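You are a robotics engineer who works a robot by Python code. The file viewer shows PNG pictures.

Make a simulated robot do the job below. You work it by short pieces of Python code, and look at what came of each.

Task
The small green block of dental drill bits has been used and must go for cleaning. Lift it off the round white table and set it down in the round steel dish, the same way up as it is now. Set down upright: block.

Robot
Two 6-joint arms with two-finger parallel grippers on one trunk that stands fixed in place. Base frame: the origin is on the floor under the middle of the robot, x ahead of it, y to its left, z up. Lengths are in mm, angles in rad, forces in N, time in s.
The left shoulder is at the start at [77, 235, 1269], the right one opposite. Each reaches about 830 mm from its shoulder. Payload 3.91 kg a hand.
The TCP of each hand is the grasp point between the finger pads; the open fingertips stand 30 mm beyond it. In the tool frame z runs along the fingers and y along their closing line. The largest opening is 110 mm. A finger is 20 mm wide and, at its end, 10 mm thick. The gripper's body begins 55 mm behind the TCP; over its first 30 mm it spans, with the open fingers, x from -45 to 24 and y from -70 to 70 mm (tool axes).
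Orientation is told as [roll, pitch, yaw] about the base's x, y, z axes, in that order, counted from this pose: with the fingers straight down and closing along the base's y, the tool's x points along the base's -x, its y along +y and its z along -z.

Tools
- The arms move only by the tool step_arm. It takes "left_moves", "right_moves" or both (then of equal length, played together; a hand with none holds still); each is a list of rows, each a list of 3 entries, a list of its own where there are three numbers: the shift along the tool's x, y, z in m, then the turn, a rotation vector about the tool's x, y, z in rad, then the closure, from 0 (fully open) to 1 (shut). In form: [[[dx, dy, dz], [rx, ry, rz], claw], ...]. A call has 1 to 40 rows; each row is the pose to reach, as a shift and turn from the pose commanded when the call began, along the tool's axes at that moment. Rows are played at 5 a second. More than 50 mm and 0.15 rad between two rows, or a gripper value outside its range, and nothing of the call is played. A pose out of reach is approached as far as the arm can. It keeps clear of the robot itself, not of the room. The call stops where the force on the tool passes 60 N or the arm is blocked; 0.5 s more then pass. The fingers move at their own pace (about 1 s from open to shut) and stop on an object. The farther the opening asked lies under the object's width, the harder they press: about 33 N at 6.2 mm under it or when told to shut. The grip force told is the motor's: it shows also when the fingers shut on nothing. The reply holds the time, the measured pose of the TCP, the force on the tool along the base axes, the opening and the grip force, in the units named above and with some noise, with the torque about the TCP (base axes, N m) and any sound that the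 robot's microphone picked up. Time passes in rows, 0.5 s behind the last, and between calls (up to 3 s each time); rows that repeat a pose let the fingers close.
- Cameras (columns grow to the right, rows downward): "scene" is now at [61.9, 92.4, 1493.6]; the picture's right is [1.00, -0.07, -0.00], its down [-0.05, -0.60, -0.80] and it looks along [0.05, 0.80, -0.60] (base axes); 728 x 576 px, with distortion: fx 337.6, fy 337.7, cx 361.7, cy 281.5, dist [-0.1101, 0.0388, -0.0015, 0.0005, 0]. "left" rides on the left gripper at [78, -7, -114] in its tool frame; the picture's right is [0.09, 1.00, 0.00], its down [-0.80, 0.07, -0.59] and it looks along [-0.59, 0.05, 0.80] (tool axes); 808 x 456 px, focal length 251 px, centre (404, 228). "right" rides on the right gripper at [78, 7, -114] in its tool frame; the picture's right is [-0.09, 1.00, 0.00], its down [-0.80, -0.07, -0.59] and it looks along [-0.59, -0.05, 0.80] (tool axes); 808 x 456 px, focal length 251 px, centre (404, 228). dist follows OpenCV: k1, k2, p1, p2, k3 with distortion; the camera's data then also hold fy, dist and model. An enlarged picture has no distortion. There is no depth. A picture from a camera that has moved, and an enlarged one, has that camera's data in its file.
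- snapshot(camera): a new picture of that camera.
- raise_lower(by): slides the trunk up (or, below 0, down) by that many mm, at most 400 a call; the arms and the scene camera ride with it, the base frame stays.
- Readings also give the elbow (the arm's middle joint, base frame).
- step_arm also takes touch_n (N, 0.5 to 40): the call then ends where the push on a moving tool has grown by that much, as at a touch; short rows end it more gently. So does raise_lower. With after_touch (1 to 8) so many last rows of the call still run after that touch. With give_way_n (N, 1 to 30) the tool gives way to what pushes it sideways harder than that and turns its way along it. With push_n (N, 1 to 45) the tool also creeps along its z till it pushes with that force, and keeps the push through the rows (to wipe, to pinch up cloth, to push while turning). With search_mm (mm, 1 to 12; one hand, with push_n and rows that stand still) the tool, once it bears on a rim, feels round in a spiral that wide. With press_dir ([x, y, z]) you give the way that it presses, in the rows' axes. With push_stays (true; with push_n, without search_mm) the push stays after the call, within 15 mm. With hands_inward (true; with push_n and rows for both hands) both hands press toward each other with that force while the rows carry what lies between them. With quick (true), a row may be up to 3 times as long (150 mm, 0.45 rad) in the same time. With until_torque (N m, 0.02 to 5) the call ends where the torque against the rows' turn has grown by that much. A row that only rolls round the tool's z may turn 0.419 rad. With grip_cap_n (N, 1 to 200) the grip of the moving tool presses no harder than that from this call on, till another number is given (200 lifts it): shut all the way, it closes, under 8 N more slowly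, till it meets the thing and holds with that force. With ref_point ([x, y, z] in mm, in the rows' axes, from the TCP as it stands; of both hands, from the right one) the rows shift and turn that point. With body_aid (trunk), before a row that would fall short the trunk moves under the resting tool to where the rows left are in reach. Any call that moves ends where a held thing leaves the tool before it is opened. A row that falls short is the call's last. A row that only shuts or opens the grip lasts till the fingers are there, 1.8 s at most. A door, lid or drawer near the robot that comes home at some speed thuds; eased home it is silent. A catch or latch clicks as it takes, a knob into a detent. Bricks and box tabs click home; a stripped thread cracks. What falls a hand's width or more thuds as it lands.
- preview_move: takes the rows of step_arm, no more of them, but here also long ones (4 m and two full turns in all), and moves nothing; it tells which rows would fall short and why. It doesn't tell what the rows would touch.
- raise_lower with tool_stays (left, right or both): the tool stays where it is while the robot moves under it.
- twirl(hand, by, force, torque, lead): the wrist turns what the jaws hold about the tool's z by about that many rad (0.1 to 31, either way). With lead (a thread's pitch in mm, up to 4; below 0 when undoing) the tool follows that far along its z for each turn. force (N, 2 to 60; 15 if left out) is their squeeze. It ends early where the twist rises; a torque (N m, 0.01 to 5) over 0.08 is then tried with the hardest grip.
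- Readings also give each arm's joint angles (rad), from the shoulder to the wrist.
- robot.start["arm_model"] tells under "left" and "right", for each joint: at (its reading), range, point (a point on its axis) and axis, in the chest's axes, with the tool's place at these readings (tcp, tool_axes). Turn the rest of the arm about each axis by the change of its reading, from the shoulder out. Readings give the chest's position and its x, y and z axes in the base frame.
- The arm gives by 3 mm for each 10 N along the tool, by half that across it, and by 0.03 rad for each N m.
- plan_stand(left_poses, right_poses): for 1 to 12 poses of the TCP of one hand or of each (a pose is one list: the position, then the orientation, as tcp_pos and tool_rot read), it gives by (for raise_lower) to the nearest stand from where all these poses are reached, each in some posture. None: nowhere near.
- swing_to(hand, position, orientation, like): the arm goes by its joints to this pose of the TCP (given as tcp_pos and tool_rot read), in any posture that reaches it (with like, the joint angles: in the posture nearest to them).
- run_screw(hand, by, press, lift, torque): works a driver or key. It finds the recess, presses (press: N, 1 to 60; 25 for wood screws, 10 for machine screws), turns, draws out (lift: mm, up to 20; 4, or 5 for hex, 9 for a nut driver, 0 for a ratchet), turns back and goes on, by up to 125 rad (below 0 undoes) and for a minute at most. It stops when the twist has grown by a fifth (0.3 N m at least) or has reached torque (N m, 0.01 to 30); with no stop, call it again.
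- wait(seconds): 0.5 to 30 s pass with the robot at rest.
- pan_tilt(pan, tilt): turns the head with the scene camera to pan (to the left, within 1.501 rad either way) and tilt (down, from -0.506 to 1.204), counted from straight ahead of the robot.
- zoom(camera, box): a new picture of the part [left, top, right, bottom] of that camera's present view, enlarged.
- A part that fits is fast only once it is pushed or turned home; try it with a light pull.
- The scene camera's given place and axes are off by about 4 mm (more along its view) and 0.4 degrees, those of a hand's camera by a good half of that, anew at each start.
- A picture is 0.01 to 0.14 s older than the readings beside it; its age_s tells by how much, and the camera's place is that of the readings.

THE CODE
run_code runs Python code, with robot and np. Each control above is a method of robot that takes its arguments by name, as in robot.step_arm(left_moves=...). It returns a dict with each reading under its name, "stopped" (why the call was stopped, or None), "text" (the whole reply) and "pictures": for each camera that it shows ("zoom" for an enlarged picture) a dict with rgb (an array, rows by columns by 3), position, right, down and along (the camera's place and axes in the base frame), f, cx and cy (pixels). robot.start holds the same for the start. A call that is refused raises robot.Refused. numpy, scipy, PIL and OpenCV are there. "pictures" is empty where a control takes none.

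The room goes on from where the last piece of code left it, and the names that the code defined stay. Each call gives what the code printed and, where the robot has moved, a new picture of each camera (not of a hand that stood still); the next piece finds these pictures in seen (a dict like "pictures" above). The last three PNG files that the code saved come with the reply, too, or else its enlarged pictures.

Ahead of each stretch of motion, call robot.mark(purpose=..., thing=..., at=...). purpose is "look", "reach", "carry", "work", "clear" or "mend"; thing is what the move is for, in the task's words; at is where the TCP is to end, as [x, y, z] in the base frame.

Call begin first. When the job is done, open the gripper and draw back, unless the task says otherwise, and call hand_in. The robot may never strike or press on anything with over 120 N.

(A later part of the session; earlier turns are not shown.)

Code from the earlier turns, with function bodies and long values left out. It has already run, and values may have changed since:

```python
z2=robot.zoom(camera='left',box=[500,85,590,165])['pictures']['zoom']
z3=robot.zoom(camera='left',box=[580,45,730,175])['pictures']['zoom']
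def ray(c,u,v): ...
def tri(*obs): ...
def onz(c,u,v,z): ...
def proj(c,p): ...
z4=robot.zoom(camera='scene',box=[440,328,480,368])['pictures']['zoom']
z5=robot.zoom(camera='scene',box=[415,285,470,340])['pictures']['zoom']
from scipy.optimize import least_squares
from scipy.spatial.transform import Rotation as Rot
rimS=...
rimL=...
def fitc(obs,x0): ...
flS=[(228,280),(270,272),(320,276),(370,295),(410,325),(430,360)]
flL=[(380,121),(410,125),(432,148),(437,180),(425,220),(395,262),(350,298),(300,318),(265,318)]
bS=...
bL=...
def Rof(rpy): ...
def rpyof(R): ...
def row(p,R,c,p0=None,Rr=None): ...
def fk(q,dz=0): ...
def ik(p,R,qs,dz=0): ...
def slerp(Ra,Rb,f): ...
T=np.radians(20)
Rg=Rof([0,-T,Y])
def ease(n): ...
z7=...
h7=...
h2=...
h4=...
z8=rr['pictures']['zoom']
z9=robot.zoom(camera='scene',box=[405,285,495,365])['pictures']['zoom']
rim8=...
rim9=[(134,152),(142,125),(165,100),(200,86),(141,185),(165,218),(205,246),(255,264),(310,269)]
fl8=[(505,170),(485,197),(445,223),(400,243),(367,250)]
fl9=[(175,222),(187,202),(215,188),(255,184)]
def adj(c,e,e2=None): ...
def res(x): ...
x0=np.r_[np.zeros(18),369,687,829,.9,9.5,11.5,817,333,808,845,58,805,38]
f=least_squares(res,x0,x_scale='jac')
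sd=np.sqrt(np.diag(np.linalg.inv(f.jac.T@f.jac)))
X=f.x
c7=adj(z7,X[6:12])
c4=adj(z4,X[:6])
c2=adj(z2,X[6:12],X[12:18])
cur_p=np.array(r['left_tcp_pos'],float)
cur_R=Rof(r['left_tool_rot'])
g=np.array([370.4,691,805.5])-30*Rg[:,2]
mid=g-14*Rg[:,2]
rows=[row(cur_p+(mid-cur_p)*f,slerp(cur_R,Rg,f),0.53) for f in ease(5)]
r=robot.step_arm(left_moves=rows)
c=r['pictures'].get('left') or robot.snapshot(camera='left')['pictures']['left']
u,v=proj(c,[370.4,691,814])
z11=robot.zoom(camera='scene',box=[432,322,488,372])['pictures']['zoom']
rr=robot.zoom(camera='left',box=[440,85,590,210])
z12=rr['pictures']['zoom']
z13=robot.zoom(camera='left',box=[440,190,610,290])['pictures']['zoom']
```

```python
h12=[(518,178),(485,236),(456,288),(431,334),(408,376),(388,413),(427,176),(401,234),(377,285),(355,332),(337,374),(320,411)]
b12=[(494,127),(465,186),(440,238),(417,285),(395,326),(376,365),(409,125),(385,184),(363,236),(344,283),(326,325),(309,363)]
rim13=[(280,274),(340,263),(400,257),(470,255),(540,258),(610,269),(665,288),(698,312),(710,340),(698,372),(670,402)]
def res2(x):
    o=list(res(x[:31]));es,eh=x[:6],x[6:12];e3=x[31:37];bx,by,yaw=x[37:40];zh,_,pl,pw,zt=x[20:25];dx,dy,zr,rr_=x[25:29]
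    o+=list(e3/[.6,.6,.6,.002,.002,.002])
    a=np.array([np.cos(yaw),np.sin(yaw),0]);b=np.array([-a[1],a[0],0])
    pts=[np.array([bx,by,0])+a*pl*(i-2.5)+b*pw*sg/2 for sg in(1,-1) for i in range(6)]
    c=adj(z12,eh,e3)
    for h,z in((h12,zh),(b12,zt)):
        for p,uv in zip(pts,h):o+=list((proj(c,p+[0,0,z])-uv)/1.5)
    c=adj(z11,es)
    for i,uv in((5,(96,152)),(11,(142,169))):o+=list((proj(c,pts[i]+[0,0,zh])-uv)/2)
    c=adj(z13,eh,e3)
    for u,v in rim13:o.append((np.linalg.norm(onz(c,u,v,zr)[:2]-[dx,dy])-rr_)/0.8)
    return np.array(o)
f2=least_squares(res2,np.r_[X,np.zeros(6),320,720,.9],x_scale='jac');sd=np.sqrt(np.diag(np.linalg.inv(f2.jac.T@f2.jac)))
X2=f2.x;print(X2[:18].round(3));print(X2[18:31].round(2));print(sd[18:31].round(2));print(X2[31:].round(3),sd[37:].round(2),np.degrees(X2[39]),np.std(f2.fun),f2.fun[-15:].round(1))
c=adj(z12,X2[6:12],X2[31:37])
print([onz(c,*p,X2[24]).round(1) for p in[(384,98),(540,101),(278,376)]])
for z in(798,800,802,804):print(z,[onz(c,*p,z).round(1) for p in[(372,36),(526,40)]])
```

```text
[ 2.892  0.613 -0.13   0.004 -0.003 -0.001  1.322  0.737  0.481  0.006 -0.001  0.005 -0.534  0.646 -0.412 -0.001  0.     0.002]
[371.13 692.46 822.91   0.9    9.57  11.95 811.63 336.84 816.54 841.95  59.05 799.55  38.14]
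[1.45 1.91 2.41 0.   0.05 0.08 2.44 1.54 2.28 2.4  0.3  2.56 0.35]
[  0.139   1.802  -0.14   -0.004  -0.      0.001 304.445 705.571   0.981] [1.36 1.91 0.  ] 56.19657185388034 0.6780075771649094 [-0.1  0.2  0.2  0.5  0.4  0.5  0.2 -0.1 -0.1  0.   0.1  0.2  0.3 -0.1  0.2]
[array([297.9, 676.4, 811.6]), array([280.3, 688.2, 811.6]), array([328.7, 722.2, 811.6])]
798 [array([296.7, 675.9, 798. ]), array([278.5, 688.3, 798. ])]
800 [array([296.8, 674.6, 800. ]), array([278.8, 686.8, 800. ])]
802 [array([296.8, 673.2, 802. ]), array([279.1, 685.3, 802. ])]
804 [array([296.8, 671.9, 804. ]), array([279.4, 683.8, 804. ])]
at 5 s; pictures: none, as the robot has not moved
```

```python
from scipy.interpolate import CubicSpline, PchipInterpolator
print(seen['left']['position'], z12['position'], r['pictures'].keys())
cur_p=np.array(r['left_tcp_pos'],float);cur_R=Rof(r['left_tool_rot'])
print(cur_R.T@(z12['position']-cur_p))
Y=np.radians(56.2);Rg=Rof([0,-T,Y])
g=np.array([304.3,705.3,804.5])-30*Rg[:,2]
tgt=g-6*Rg[:,2]
fh=[0,0.0,0.04,0.25,0.55,0.85,0.98,1,1,1,1]
zz=[853,866,877,883,884,882,875,863,851,842,tgt[2]]
rows=[]
for f_,z in zip(fh,zz):
    p=cur_p+(tgt-cur_p)*f_;p[2]=z;rows.append(row(p,slerp(cur_R,Rg,f_),0.53))
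pv=robot.preview_move(left_moves=rows)['text'];print(pv)
if 'every row' in pv:
    robot.mark(purpose='reach',thing='green block of dental drill bits',at=g.tolist())
    r=robot.step_arm(left_moves=rows);print(r['text'][:300],tgt)
    z15=robot.zoom(camera='left',box=[310,125,490,255])['pictures']['zoom']
    z16=robot.zoom(camera='scene',box=[410,315,470,365])['pictures']['zoom']
    print(z15['position'])
```

```text
[300.  586.9 928.2] [300.  586.9 928.2] dict_keys([])
[  77.36675112   -6.03442423 -115.91139523]
every row is in reach
clock: 8.0
left_tcp_pos: [296.7, 695.0, 838.7]
left_tool_rot: [-0.002, -0.351, 0.977]
left_force: [-0.1, -0.9, -0.1]
left_moment: [0.0, 0.02, 0.02]
left_finger_gap: 51.9
left_gripper_force: 0.0
left_joint angles: [-0.417, 1.192, 0.0, 1.442, 0.967, -0.881, 0.899]
left_elbow: [10.9, 557.6, 1148.4]
rig [297.45048498 695.06831662 838.32893435]
[239.5 600.5 921.2]
at 8 s; pictures: scene, left, 038_zoom.png, 039_zoom.png
```

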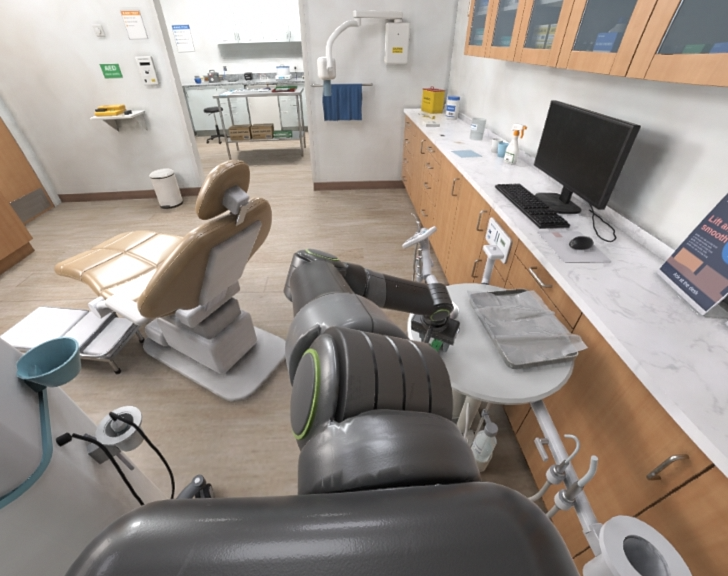

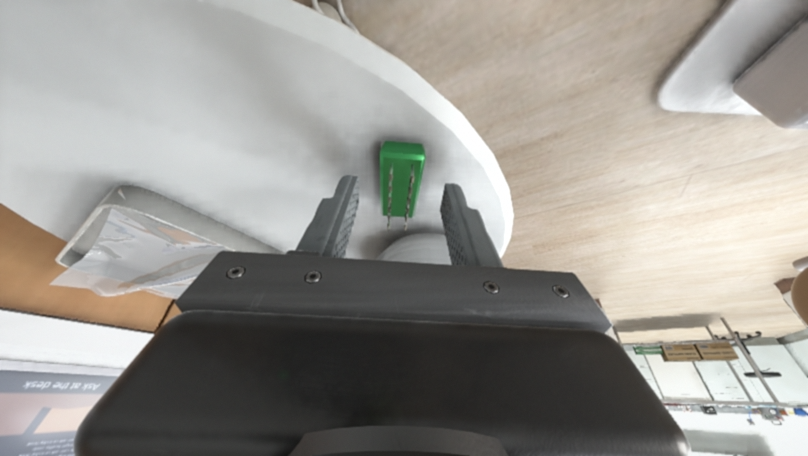

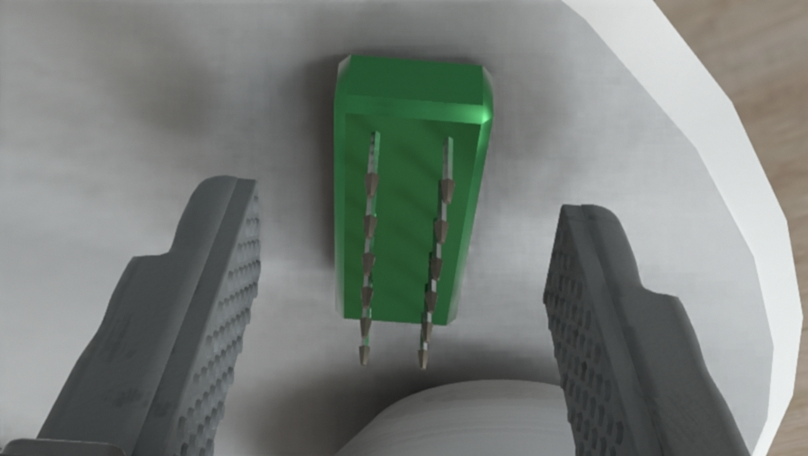

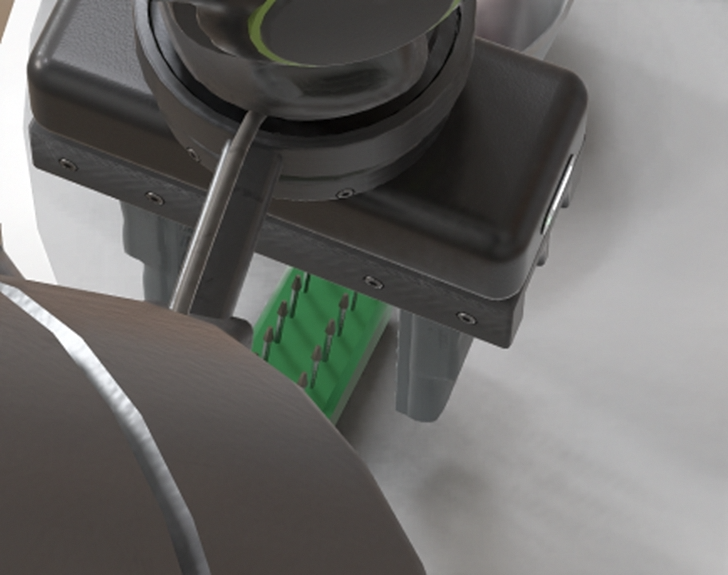

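```python
h15=[(446,190),(440,230),(435,266),(431,299),(427,329),(423,357),(372,184),(370,225),(368,262),(366,296),(365,327),(364,355)]
for e in (np.zeros(6),X2[6:12]):
    ca,cb=adj(z12,e),adj(z15,e)
    H=[tri((ca,*a),(cb,*b)) for a,b in zip(h12,h15)];Q=np.array([h[0] for h in H]);d=Q[5]-Q[0]+Q[11]-Q[6]
    print(Q.mean(0),Q[:,2].round(1),np.degrees(np.arctan2(d[1],d[0])),np.linalg.norm(d)/10,[h[1][0] for h in H])
    print('top',tri((ca,384,98),(cb,345,114)),tri((ca,409,125),(cb,375,133)),tri((ca,278,376),(cb,344,318)),'bottom',tri((ca,372,36),(cb,351,55)),tri((ca,526,40),(cb,483,66)))
    cur_p=np.array(r['left_tcp_pos'],float);cur_R=Rof(r['left_tool_rot'])
    # fingertip corners from the known gap
    o,d1=ray(cb,257,180);o,d2=ray(cb,562,205);zt_=cur_R[:,2];a1=d1/(d1@zt_);a2=d2/(d2@zt_);k=51.9/np.linalg.norm(a1-a2)
    m=o+k*(a1+a2)/2;print('tip corner',m,cur_R.T@(m-cur_p),cur_R.T@(o-cur_p))
```

```text
[304.76320529 703.35471259 822.31554851] [822.9 822.6 822.3 822.1 821.9 822.2 822.2 822.3 822.3 822.2 822.4 822.4] 56.58900569659717 9.531232121186779 [1.1, 1.0, 0.9, 0.9, 0.8, 0.9, 1.1, 1.1, 1.1, 1.1, 1.1, 1.1]
top (array([298.43014446, 674.12868244, 811.63137978]), [1.2, 1.2]) (array([296.52875307, 680.13474284, 811.23061413]), [1.0, 1.0]) (array([328.82292073, 720.19889243, 811.08724305]), [1.1, 1.1]) bottom (array([297.32397131, 672.53033259, 799.68418562]), [1.2, 1.2]) (array([279.35745493, 684.79960011, 799.30252254]), [1.2, 1.2])
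tip corner [296.54581169 692.81746038 814.83156269] [ 9.98650823 -1.04983613 21.76366353] [  75.23448121   -5.69598686 -115.39353782]
[303.93710456 704.40494805 821.99101531] [822.7 822.4 822.  821.8 821.5 821.7 821.9 822.  821.9 821.9 822.  821.9] 56.363803022466925 9.541387559174275 [0.9, 0.8, 0.7, 0.7, 0.6, 0.7, 0.9, 0.9, 0.9, 0.9, 0.8, 0.9]
top (array([297.41966656, 675.13906466, 811.42195751]), [1.0, 1.0]) (array([295.53691029, 681.15272383, 811.01864582]), [0.8, 0.8]) (array([328.02229602, 721.13330576, 810.57479446]), [0.9, 0.9]) bottom (array([296.23681904, 673.50020512, 799.48407565]), [1.0, 1.0]) (array([278.29858616, 685.83669437, 799.17808036]), [0.9, 0.9])
tip corner [295.55269501 693.61001503 814.53726185] [ 9.99264467  0.21734464 22.07229249] [  74.4764666    -4.30131524 -115.44370293]
at 8 s; pictures: none, as the robot has not moved
```

```python
g=np.array([303.9,704.8,804.3])-30*Rg[:,2]
robot.mark(purpose='reach',thing='green block of dental drill bits',at=g.tolist())
rows=[row(cur_p+(g-cur_p)*.6,Rg,.58),row(g,Rg,.66),row(g,Rg,1)]
r=robot.step_arm(left_moves=rows,grip_cap_n=18);print(r['text'][:330],g,r['stopped'])
z17=robot.zoom(camera='left',box=[310,125,490,255])['pictures']['zoom']
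```

```text
clock: 9.7
left_tcp_pos: [296.6, 695.9, 832.1]
left_tool_rot: [0.002, -0.346, 0.981]
left_force: [0.1, -0.4, 0.0]
left_moment: [0.01, 0.0, 0.01]
left_finger_gap: 24.9
left_gripper_force: 15.9
left_joint angles: [-0.389, 1.169, 0.0, 1.415, 0.955, -0.895, 0.878]
left_elbow: [10.4, 555.8, 1144.3]
right_tcp_pos: [614.1, 89.5, 1006.6 [298.19207082 696.27359718 832.49077862] None
at 10 s; pictures: scene, left, 042_zoom.png
```

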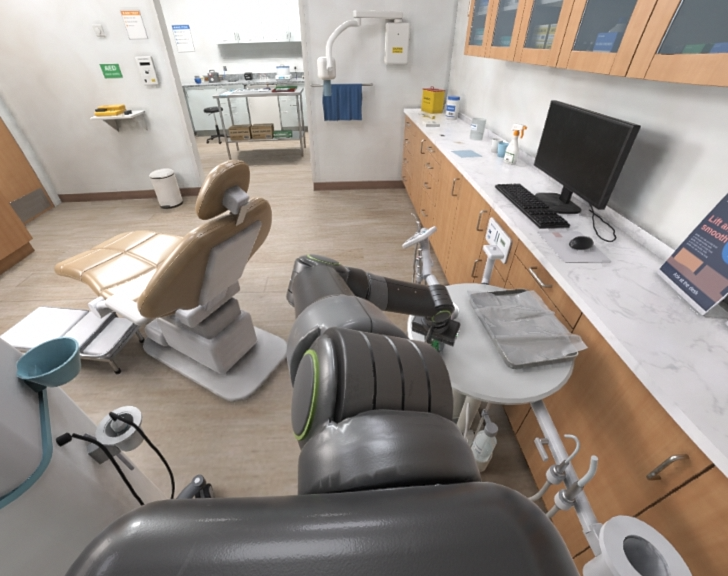

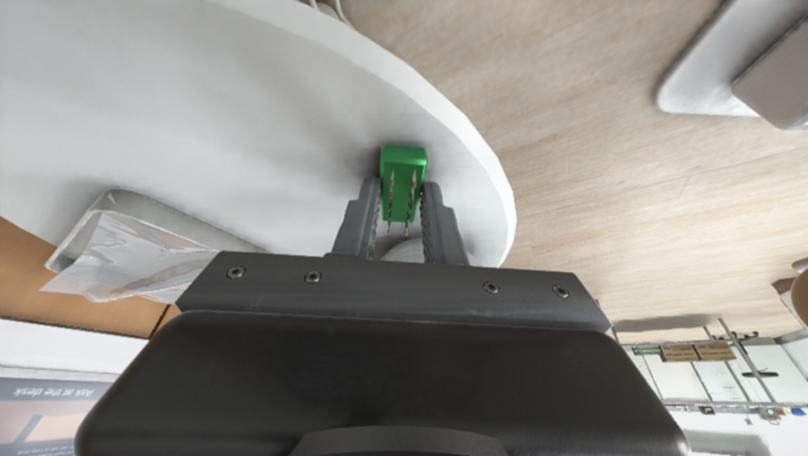

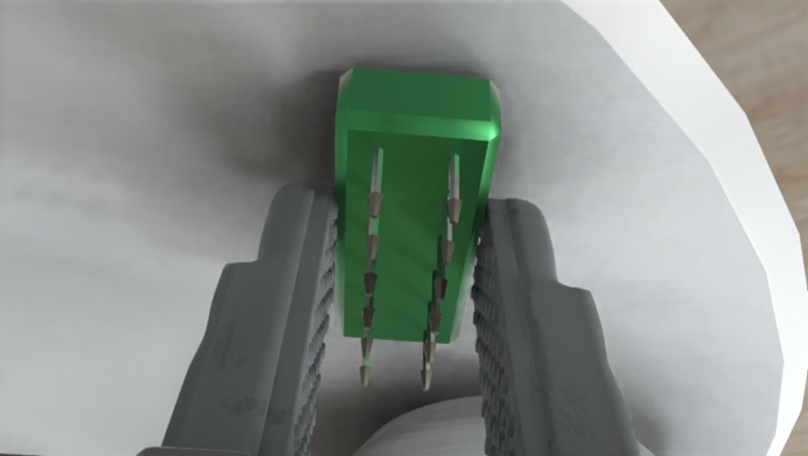

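```python
cur_p=np.array(r['left_tcp_pos'],float);cur_R=Rof(r['left_tool_rot']);gp=cur_p.copy();gR=cur_R.copy()
tgt=np.array([330.6,806.4,888])
fh=[0,0,0.01,0.05,0.15,0.34,0.56,0.77,0.91,0.98,1,1]
zz=[837,850,869,888,901,906,907,906,903,897,891,888]
rows=[]
for f_,z in zip(fh,zz):
    p=cur_p+(tgt-cur_p)*f_;p[2]=z;rows.append(row(p,cur_R,1))
pv=robot.preview_move(left_moves=rows+[row([330.6,806.4,828],cur_R,1)])['text'];print(pv)
if 'every row' in pv:
    robot.mark(purpose='carry',thing='green block of dental drill bits',at=[330.6,806.4,834])
    r=robot.step_arm(left_moves=rows);print(r['text'][:330],tgt,r['stopped'])
    z18=robot.zoom(camera='left',box=[310,125,490,255])['pictures']['zoom']
    z19=robot.zoom(camera='left',box=[280,70,520,270])['pictures']['zoom']
    z20=robot.zoom(camera='scene',box=[400,270,480,345])['pictures']['zoom']
```

```text
every row is in reach
clock: 12.6
left_tcp_pos: [332.7, 807.0, 888.3]
left_tool_rot: [0.002, -0.346, 0.981]
left_force: [-0.2, 0.0, -0.6]
left_moment: [0.02, 0.01, -0.03]
left_finger_gap: 24.9
left_gripper_force: 16.0
left_joint angles: [-0.08, 1.232, 0.0, 0.922, 1.21, -0.977, 0.386]
left_elbow: [83.8, 563.8, 1150.0]
right_tcp_pos: [614.0, 89.6, 1006 [330.6 806.4 888. ] None
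at 13 s; pictures: scene, left, 046_zoom.png, 047_zoom.png, 048_zoom.png
```

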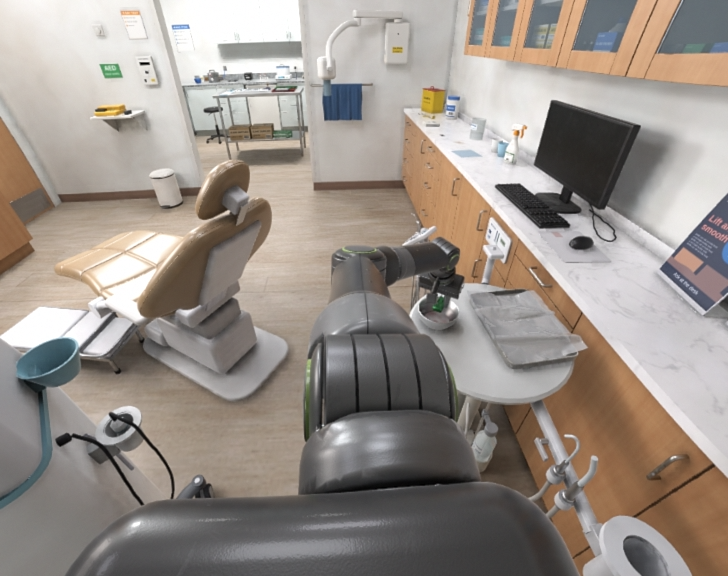

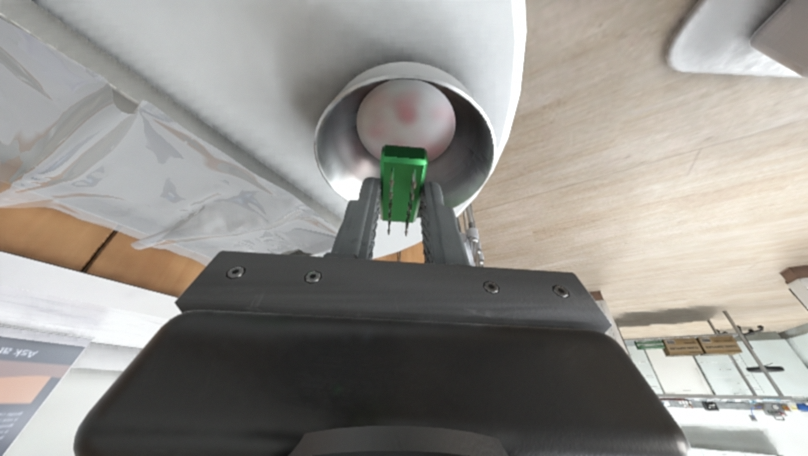

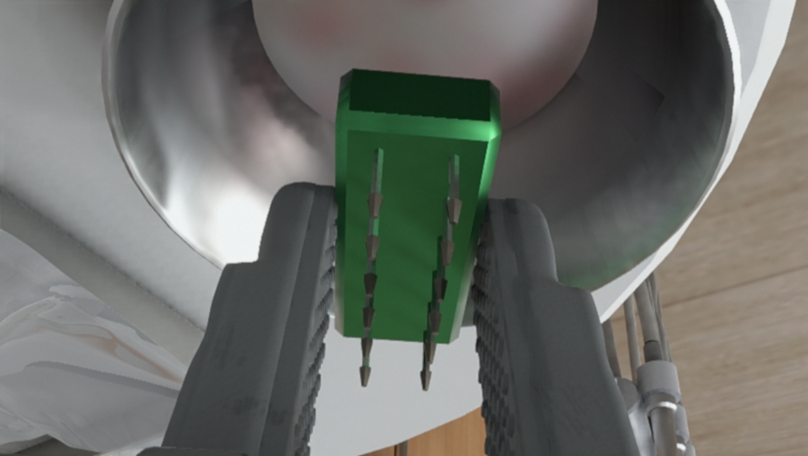

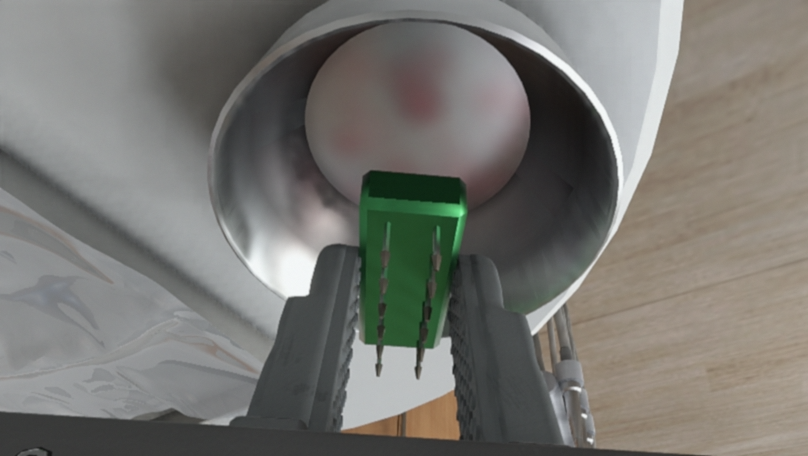

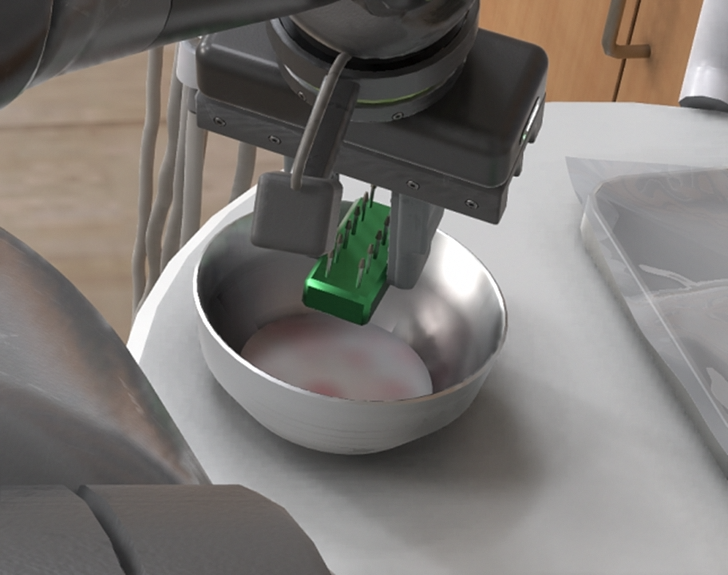

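```python
e=X2[6:12];c19=adj(z19,e);c18=adj(z18,e)
fl19=[(305,118),(316,75),(350,39),(415,21),(480,40),(518,78),(530,125),(519,165),(490,198),(345,197),(318,165)]
rim19=[(211,165),(222,118),(265,62),(330,27),(415,14),(500,30),(565,70),(607,125),(620,185),(603,247),(555,298),(278,293),(228,235)]
def fitr(c,pts,rad,x0):
    f=least_squares(lambda x:[np.linalg.norm(onz(c,u,v,x[2])[:2]-x[:2])-rad for u,v in pts],x0);return f.x,np.std(f.fun)
print(fitr(c19,fl19,38.1,[336,816,800]),fitr(c19,rim19,59,[336,816,842]))
h18=[(454,209),(447,250),(441,287),(435,321),(430,351),(426,379),(375,204),(373,246),(370,282),(368,316),(366,347),(364,375)]
def rb(x):
    R=Rot.from_euler('xyz',x[3:]).as_matrix();o=[]
    pts=[x[:3]+R@[9.54*(i-2.5),11.9*sg/2,0] for sg in(1,-1) for i in range(6)]
    for p,uv in zip(pts,h18):o+=list(proj(c18,p)-uv)
    return o
fb=least_squares(rb,[338,816,878,0,0,.98]);print(fb.x.round(3),np.std(fb.fun))
cur_p=np.array(r['left_tcp_pos'],float);cur_R=Rof(r['left_tool_rot']);print(cur_R.T@(z18['position']-cur_p))
```

```text
(array([337.10871683, 814.61006259, 797.33140911]), np.float64(0.2144430485463714)) (array([336.53215751, 814.12003057, 840.50334706]), np.float64(0.33731784404347925))
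[338.828 813.932 877.808  -0.009   0.008   0.976] 0.42099840674787115
[  76.81258962   -7.15180443 -115.8280526 ]
at 13 s; pictures: none, as the robot has not moved
```

```python
dzs=[5,15,27,38,45,48,50,51.5,53,54.5,56,57.5,59,60.5]
rows=[row(cur_p+np.array([-2.0,0.5,0])*min(1,d/27)-[0,0,d],cur_R,1) for d in dzs]
robot.mark(purpose='carry',thing='green block of dental drill bits',at=[330.7,807.5,833])
r=robot.step_arm(left_moves=rows,touch_n=2.5);print(r['text'][:430],r['stopped'])
z21=robot.zoom(camera='left',box=[310,125,490,255])['pictures']['zoom']
z22=robot.zoom(camera='scene',box=[400,270,480,345])['pictures']['zoom']
```

```text
clock: 16.0
left_tcp_pos: [330.2, 808.6, 836.2]
left_tool_rot: [0.004, -0.346, 0.981]
left_force: [-0.3, 0.1, 1.1]
left_moment: [0.01, -0.02, -0.01]
left_finger_gap: 24.9
left_gripper_force: 16.0
left_joint angles: [0.021, 1.114, 0.0, 0.749, 1.134, -0.916, 0.269]
left_elbow: [105.3, 547.8, 1111.5]
right_tcp_pos: [614.2, 89.6, 1006.8]
right_tool_rot: [-0.001, 0.001, -0.001]
right_force: [0.6, 0.0, -0.7]
right_moment: [0.0, 0.01 stopped in row 11 (left hand): the force on the tool changed by as much as was asked; the commanded pose now lies on the row's line, as far along as the tool got
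at 16 s; pictures: scene, left, 051_zoom.png, 052_zoom.png
```

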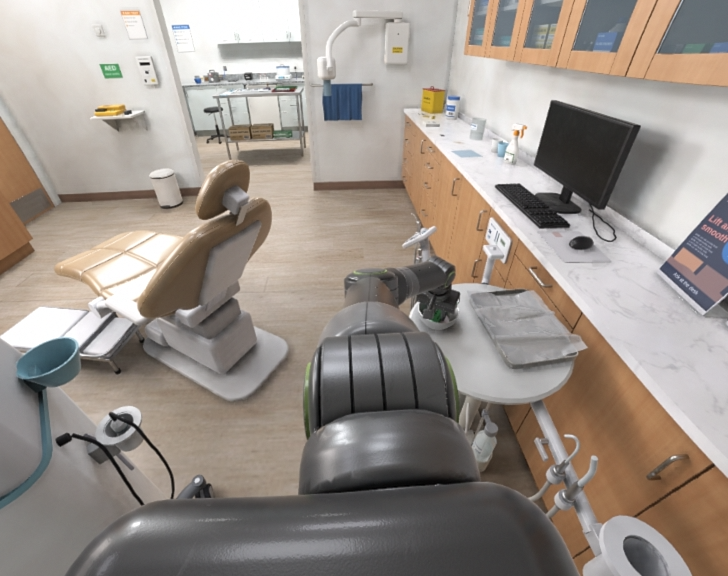

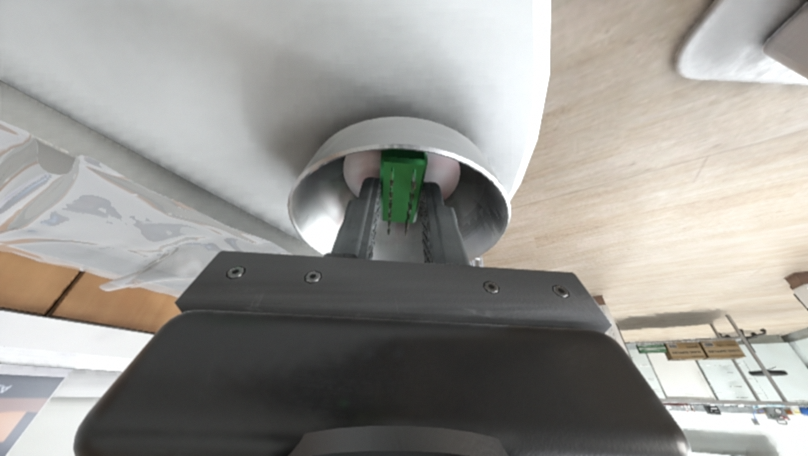

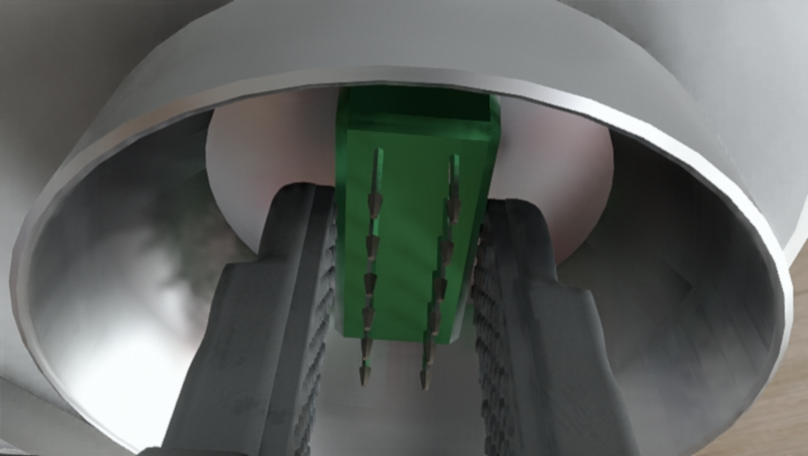

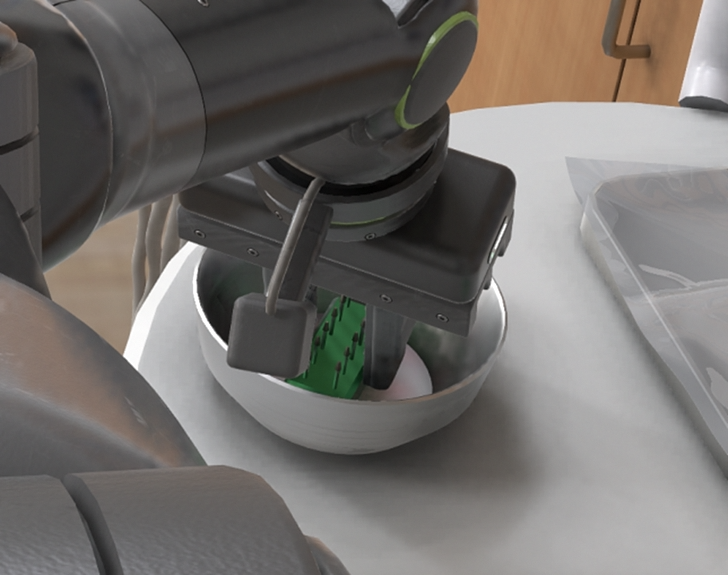

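```python
cur_p=np.array(r['left_tcp_pos'],float);cur_R=Rof(r['left_tool_rot'])
a=np.array([np.cos(Y),np.sin(Y),0])
W=[(0,0,.62),(0,5,.62),(2,19,.62),(6,42,.62),(13,68,.62),(22,93,.62),(31,113,.8),(37,126,.8),(40,130,0)]
W=[(b,u,cl) for (b,u,_),cl in zip(W,[.62,.62,.62,.62,.62,.55,.3,.1,0])]
rows=[row(cur_p-a*b+[0,0,u],cur_R,cl) for b,u,cl in W]
end=cur_p-a*40+[0,0,130]
pv=robot.preview_move(left_moves=rows)['text'];print(pv)
if 'every row' in pv:
    robot.mark(purpose='clear',thing='green block of dental drill bits',at=end.tolist())
    r=robot.step_arm(left_moves=rows);print(r['text'],r['stopped'])
    c=robot.snapshot(camera='left')['pictures']['left'];u,v=proj(c,[337,815,815])
    z23=robot.zoom(camera='left',box=[int(u-90),max(0,int(v-65)),int(u+90),int(v+75)])['pictures']['zoom']
    z24=robot.zoom(camera='scene',box=[400,270,480,345])['pictures']['zoom']
```

```text
every row is in reach
clock: 19.3
left_tcp_pos: [307.3, 776.2, 965.8]
left_tool_rot: [0.001, -0.343, 0.984]
left_force: [-0.2, 0.3, -0.2]
left_moment: [0.0, 0.03, -0.02]
left_finger_gap: 109.8
left_gripper_force: 0.1
left_joint angles: [-0.559, 1.6, 0.0, 1.292, 1.566, -0.778, 0.654]
left_elbow: [49.9, 583.7, 1283.5]
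right_tcp_pos: [614.0, 89.6, 1006.7]
right_tool_rot: [-0.001, 0.001, -0.001]
right_force: [0.0, -0.6, 0.2]
right_moment: [-0.04, 0.02, 0.0]
right_finger_gap: 109.8
right_gripper_force: 0.0
right_joint angles: [1.164, -0.356, 0.0, 0.757, -0.016, -1.854, 0.548]
right_elbow: [371.3, -63.4, 1138.6]
left joints allow a turn about the tool's z of: [3.665, -2.269]
trunk travel left (down, up): [-764.0, 176.0]
chest position: [4.3, 3.6, 1267.9]
chest axes: [[1.0, 0.0, -0.0034], [0.0, 1.0, -0.0036], [0.0034, 0.0036, 1.0]]
head pan, tilt: [1.499, 0.639] None
at 19 s; pictures: scene, left, 057_zoom.png, 058_zoom.png
```

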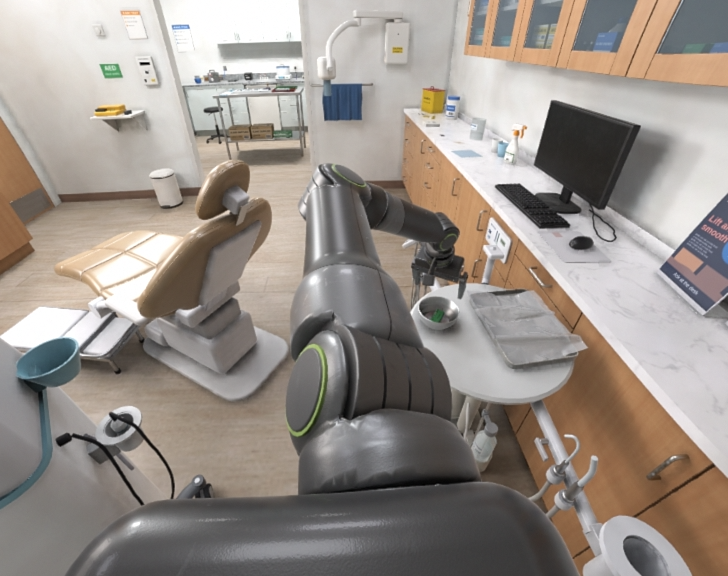

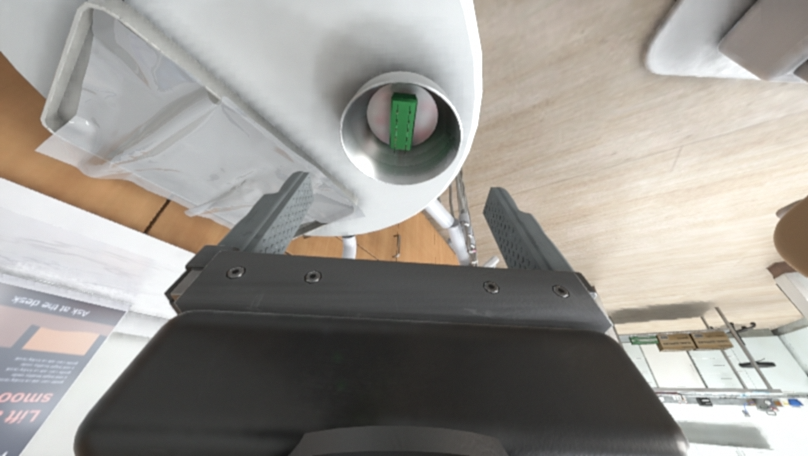

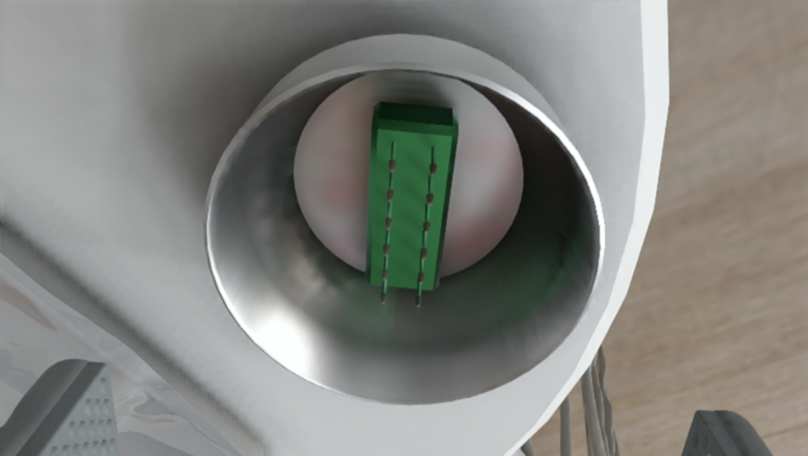

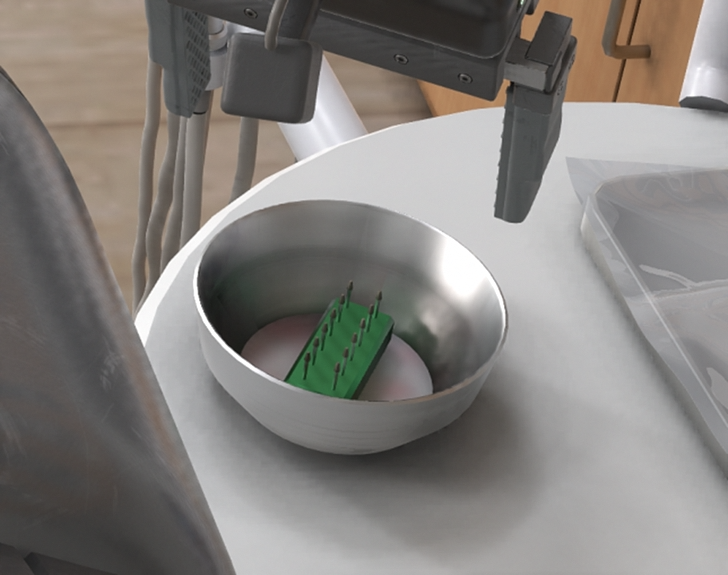

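Request:
hand_in()

```text
Handed in.
```

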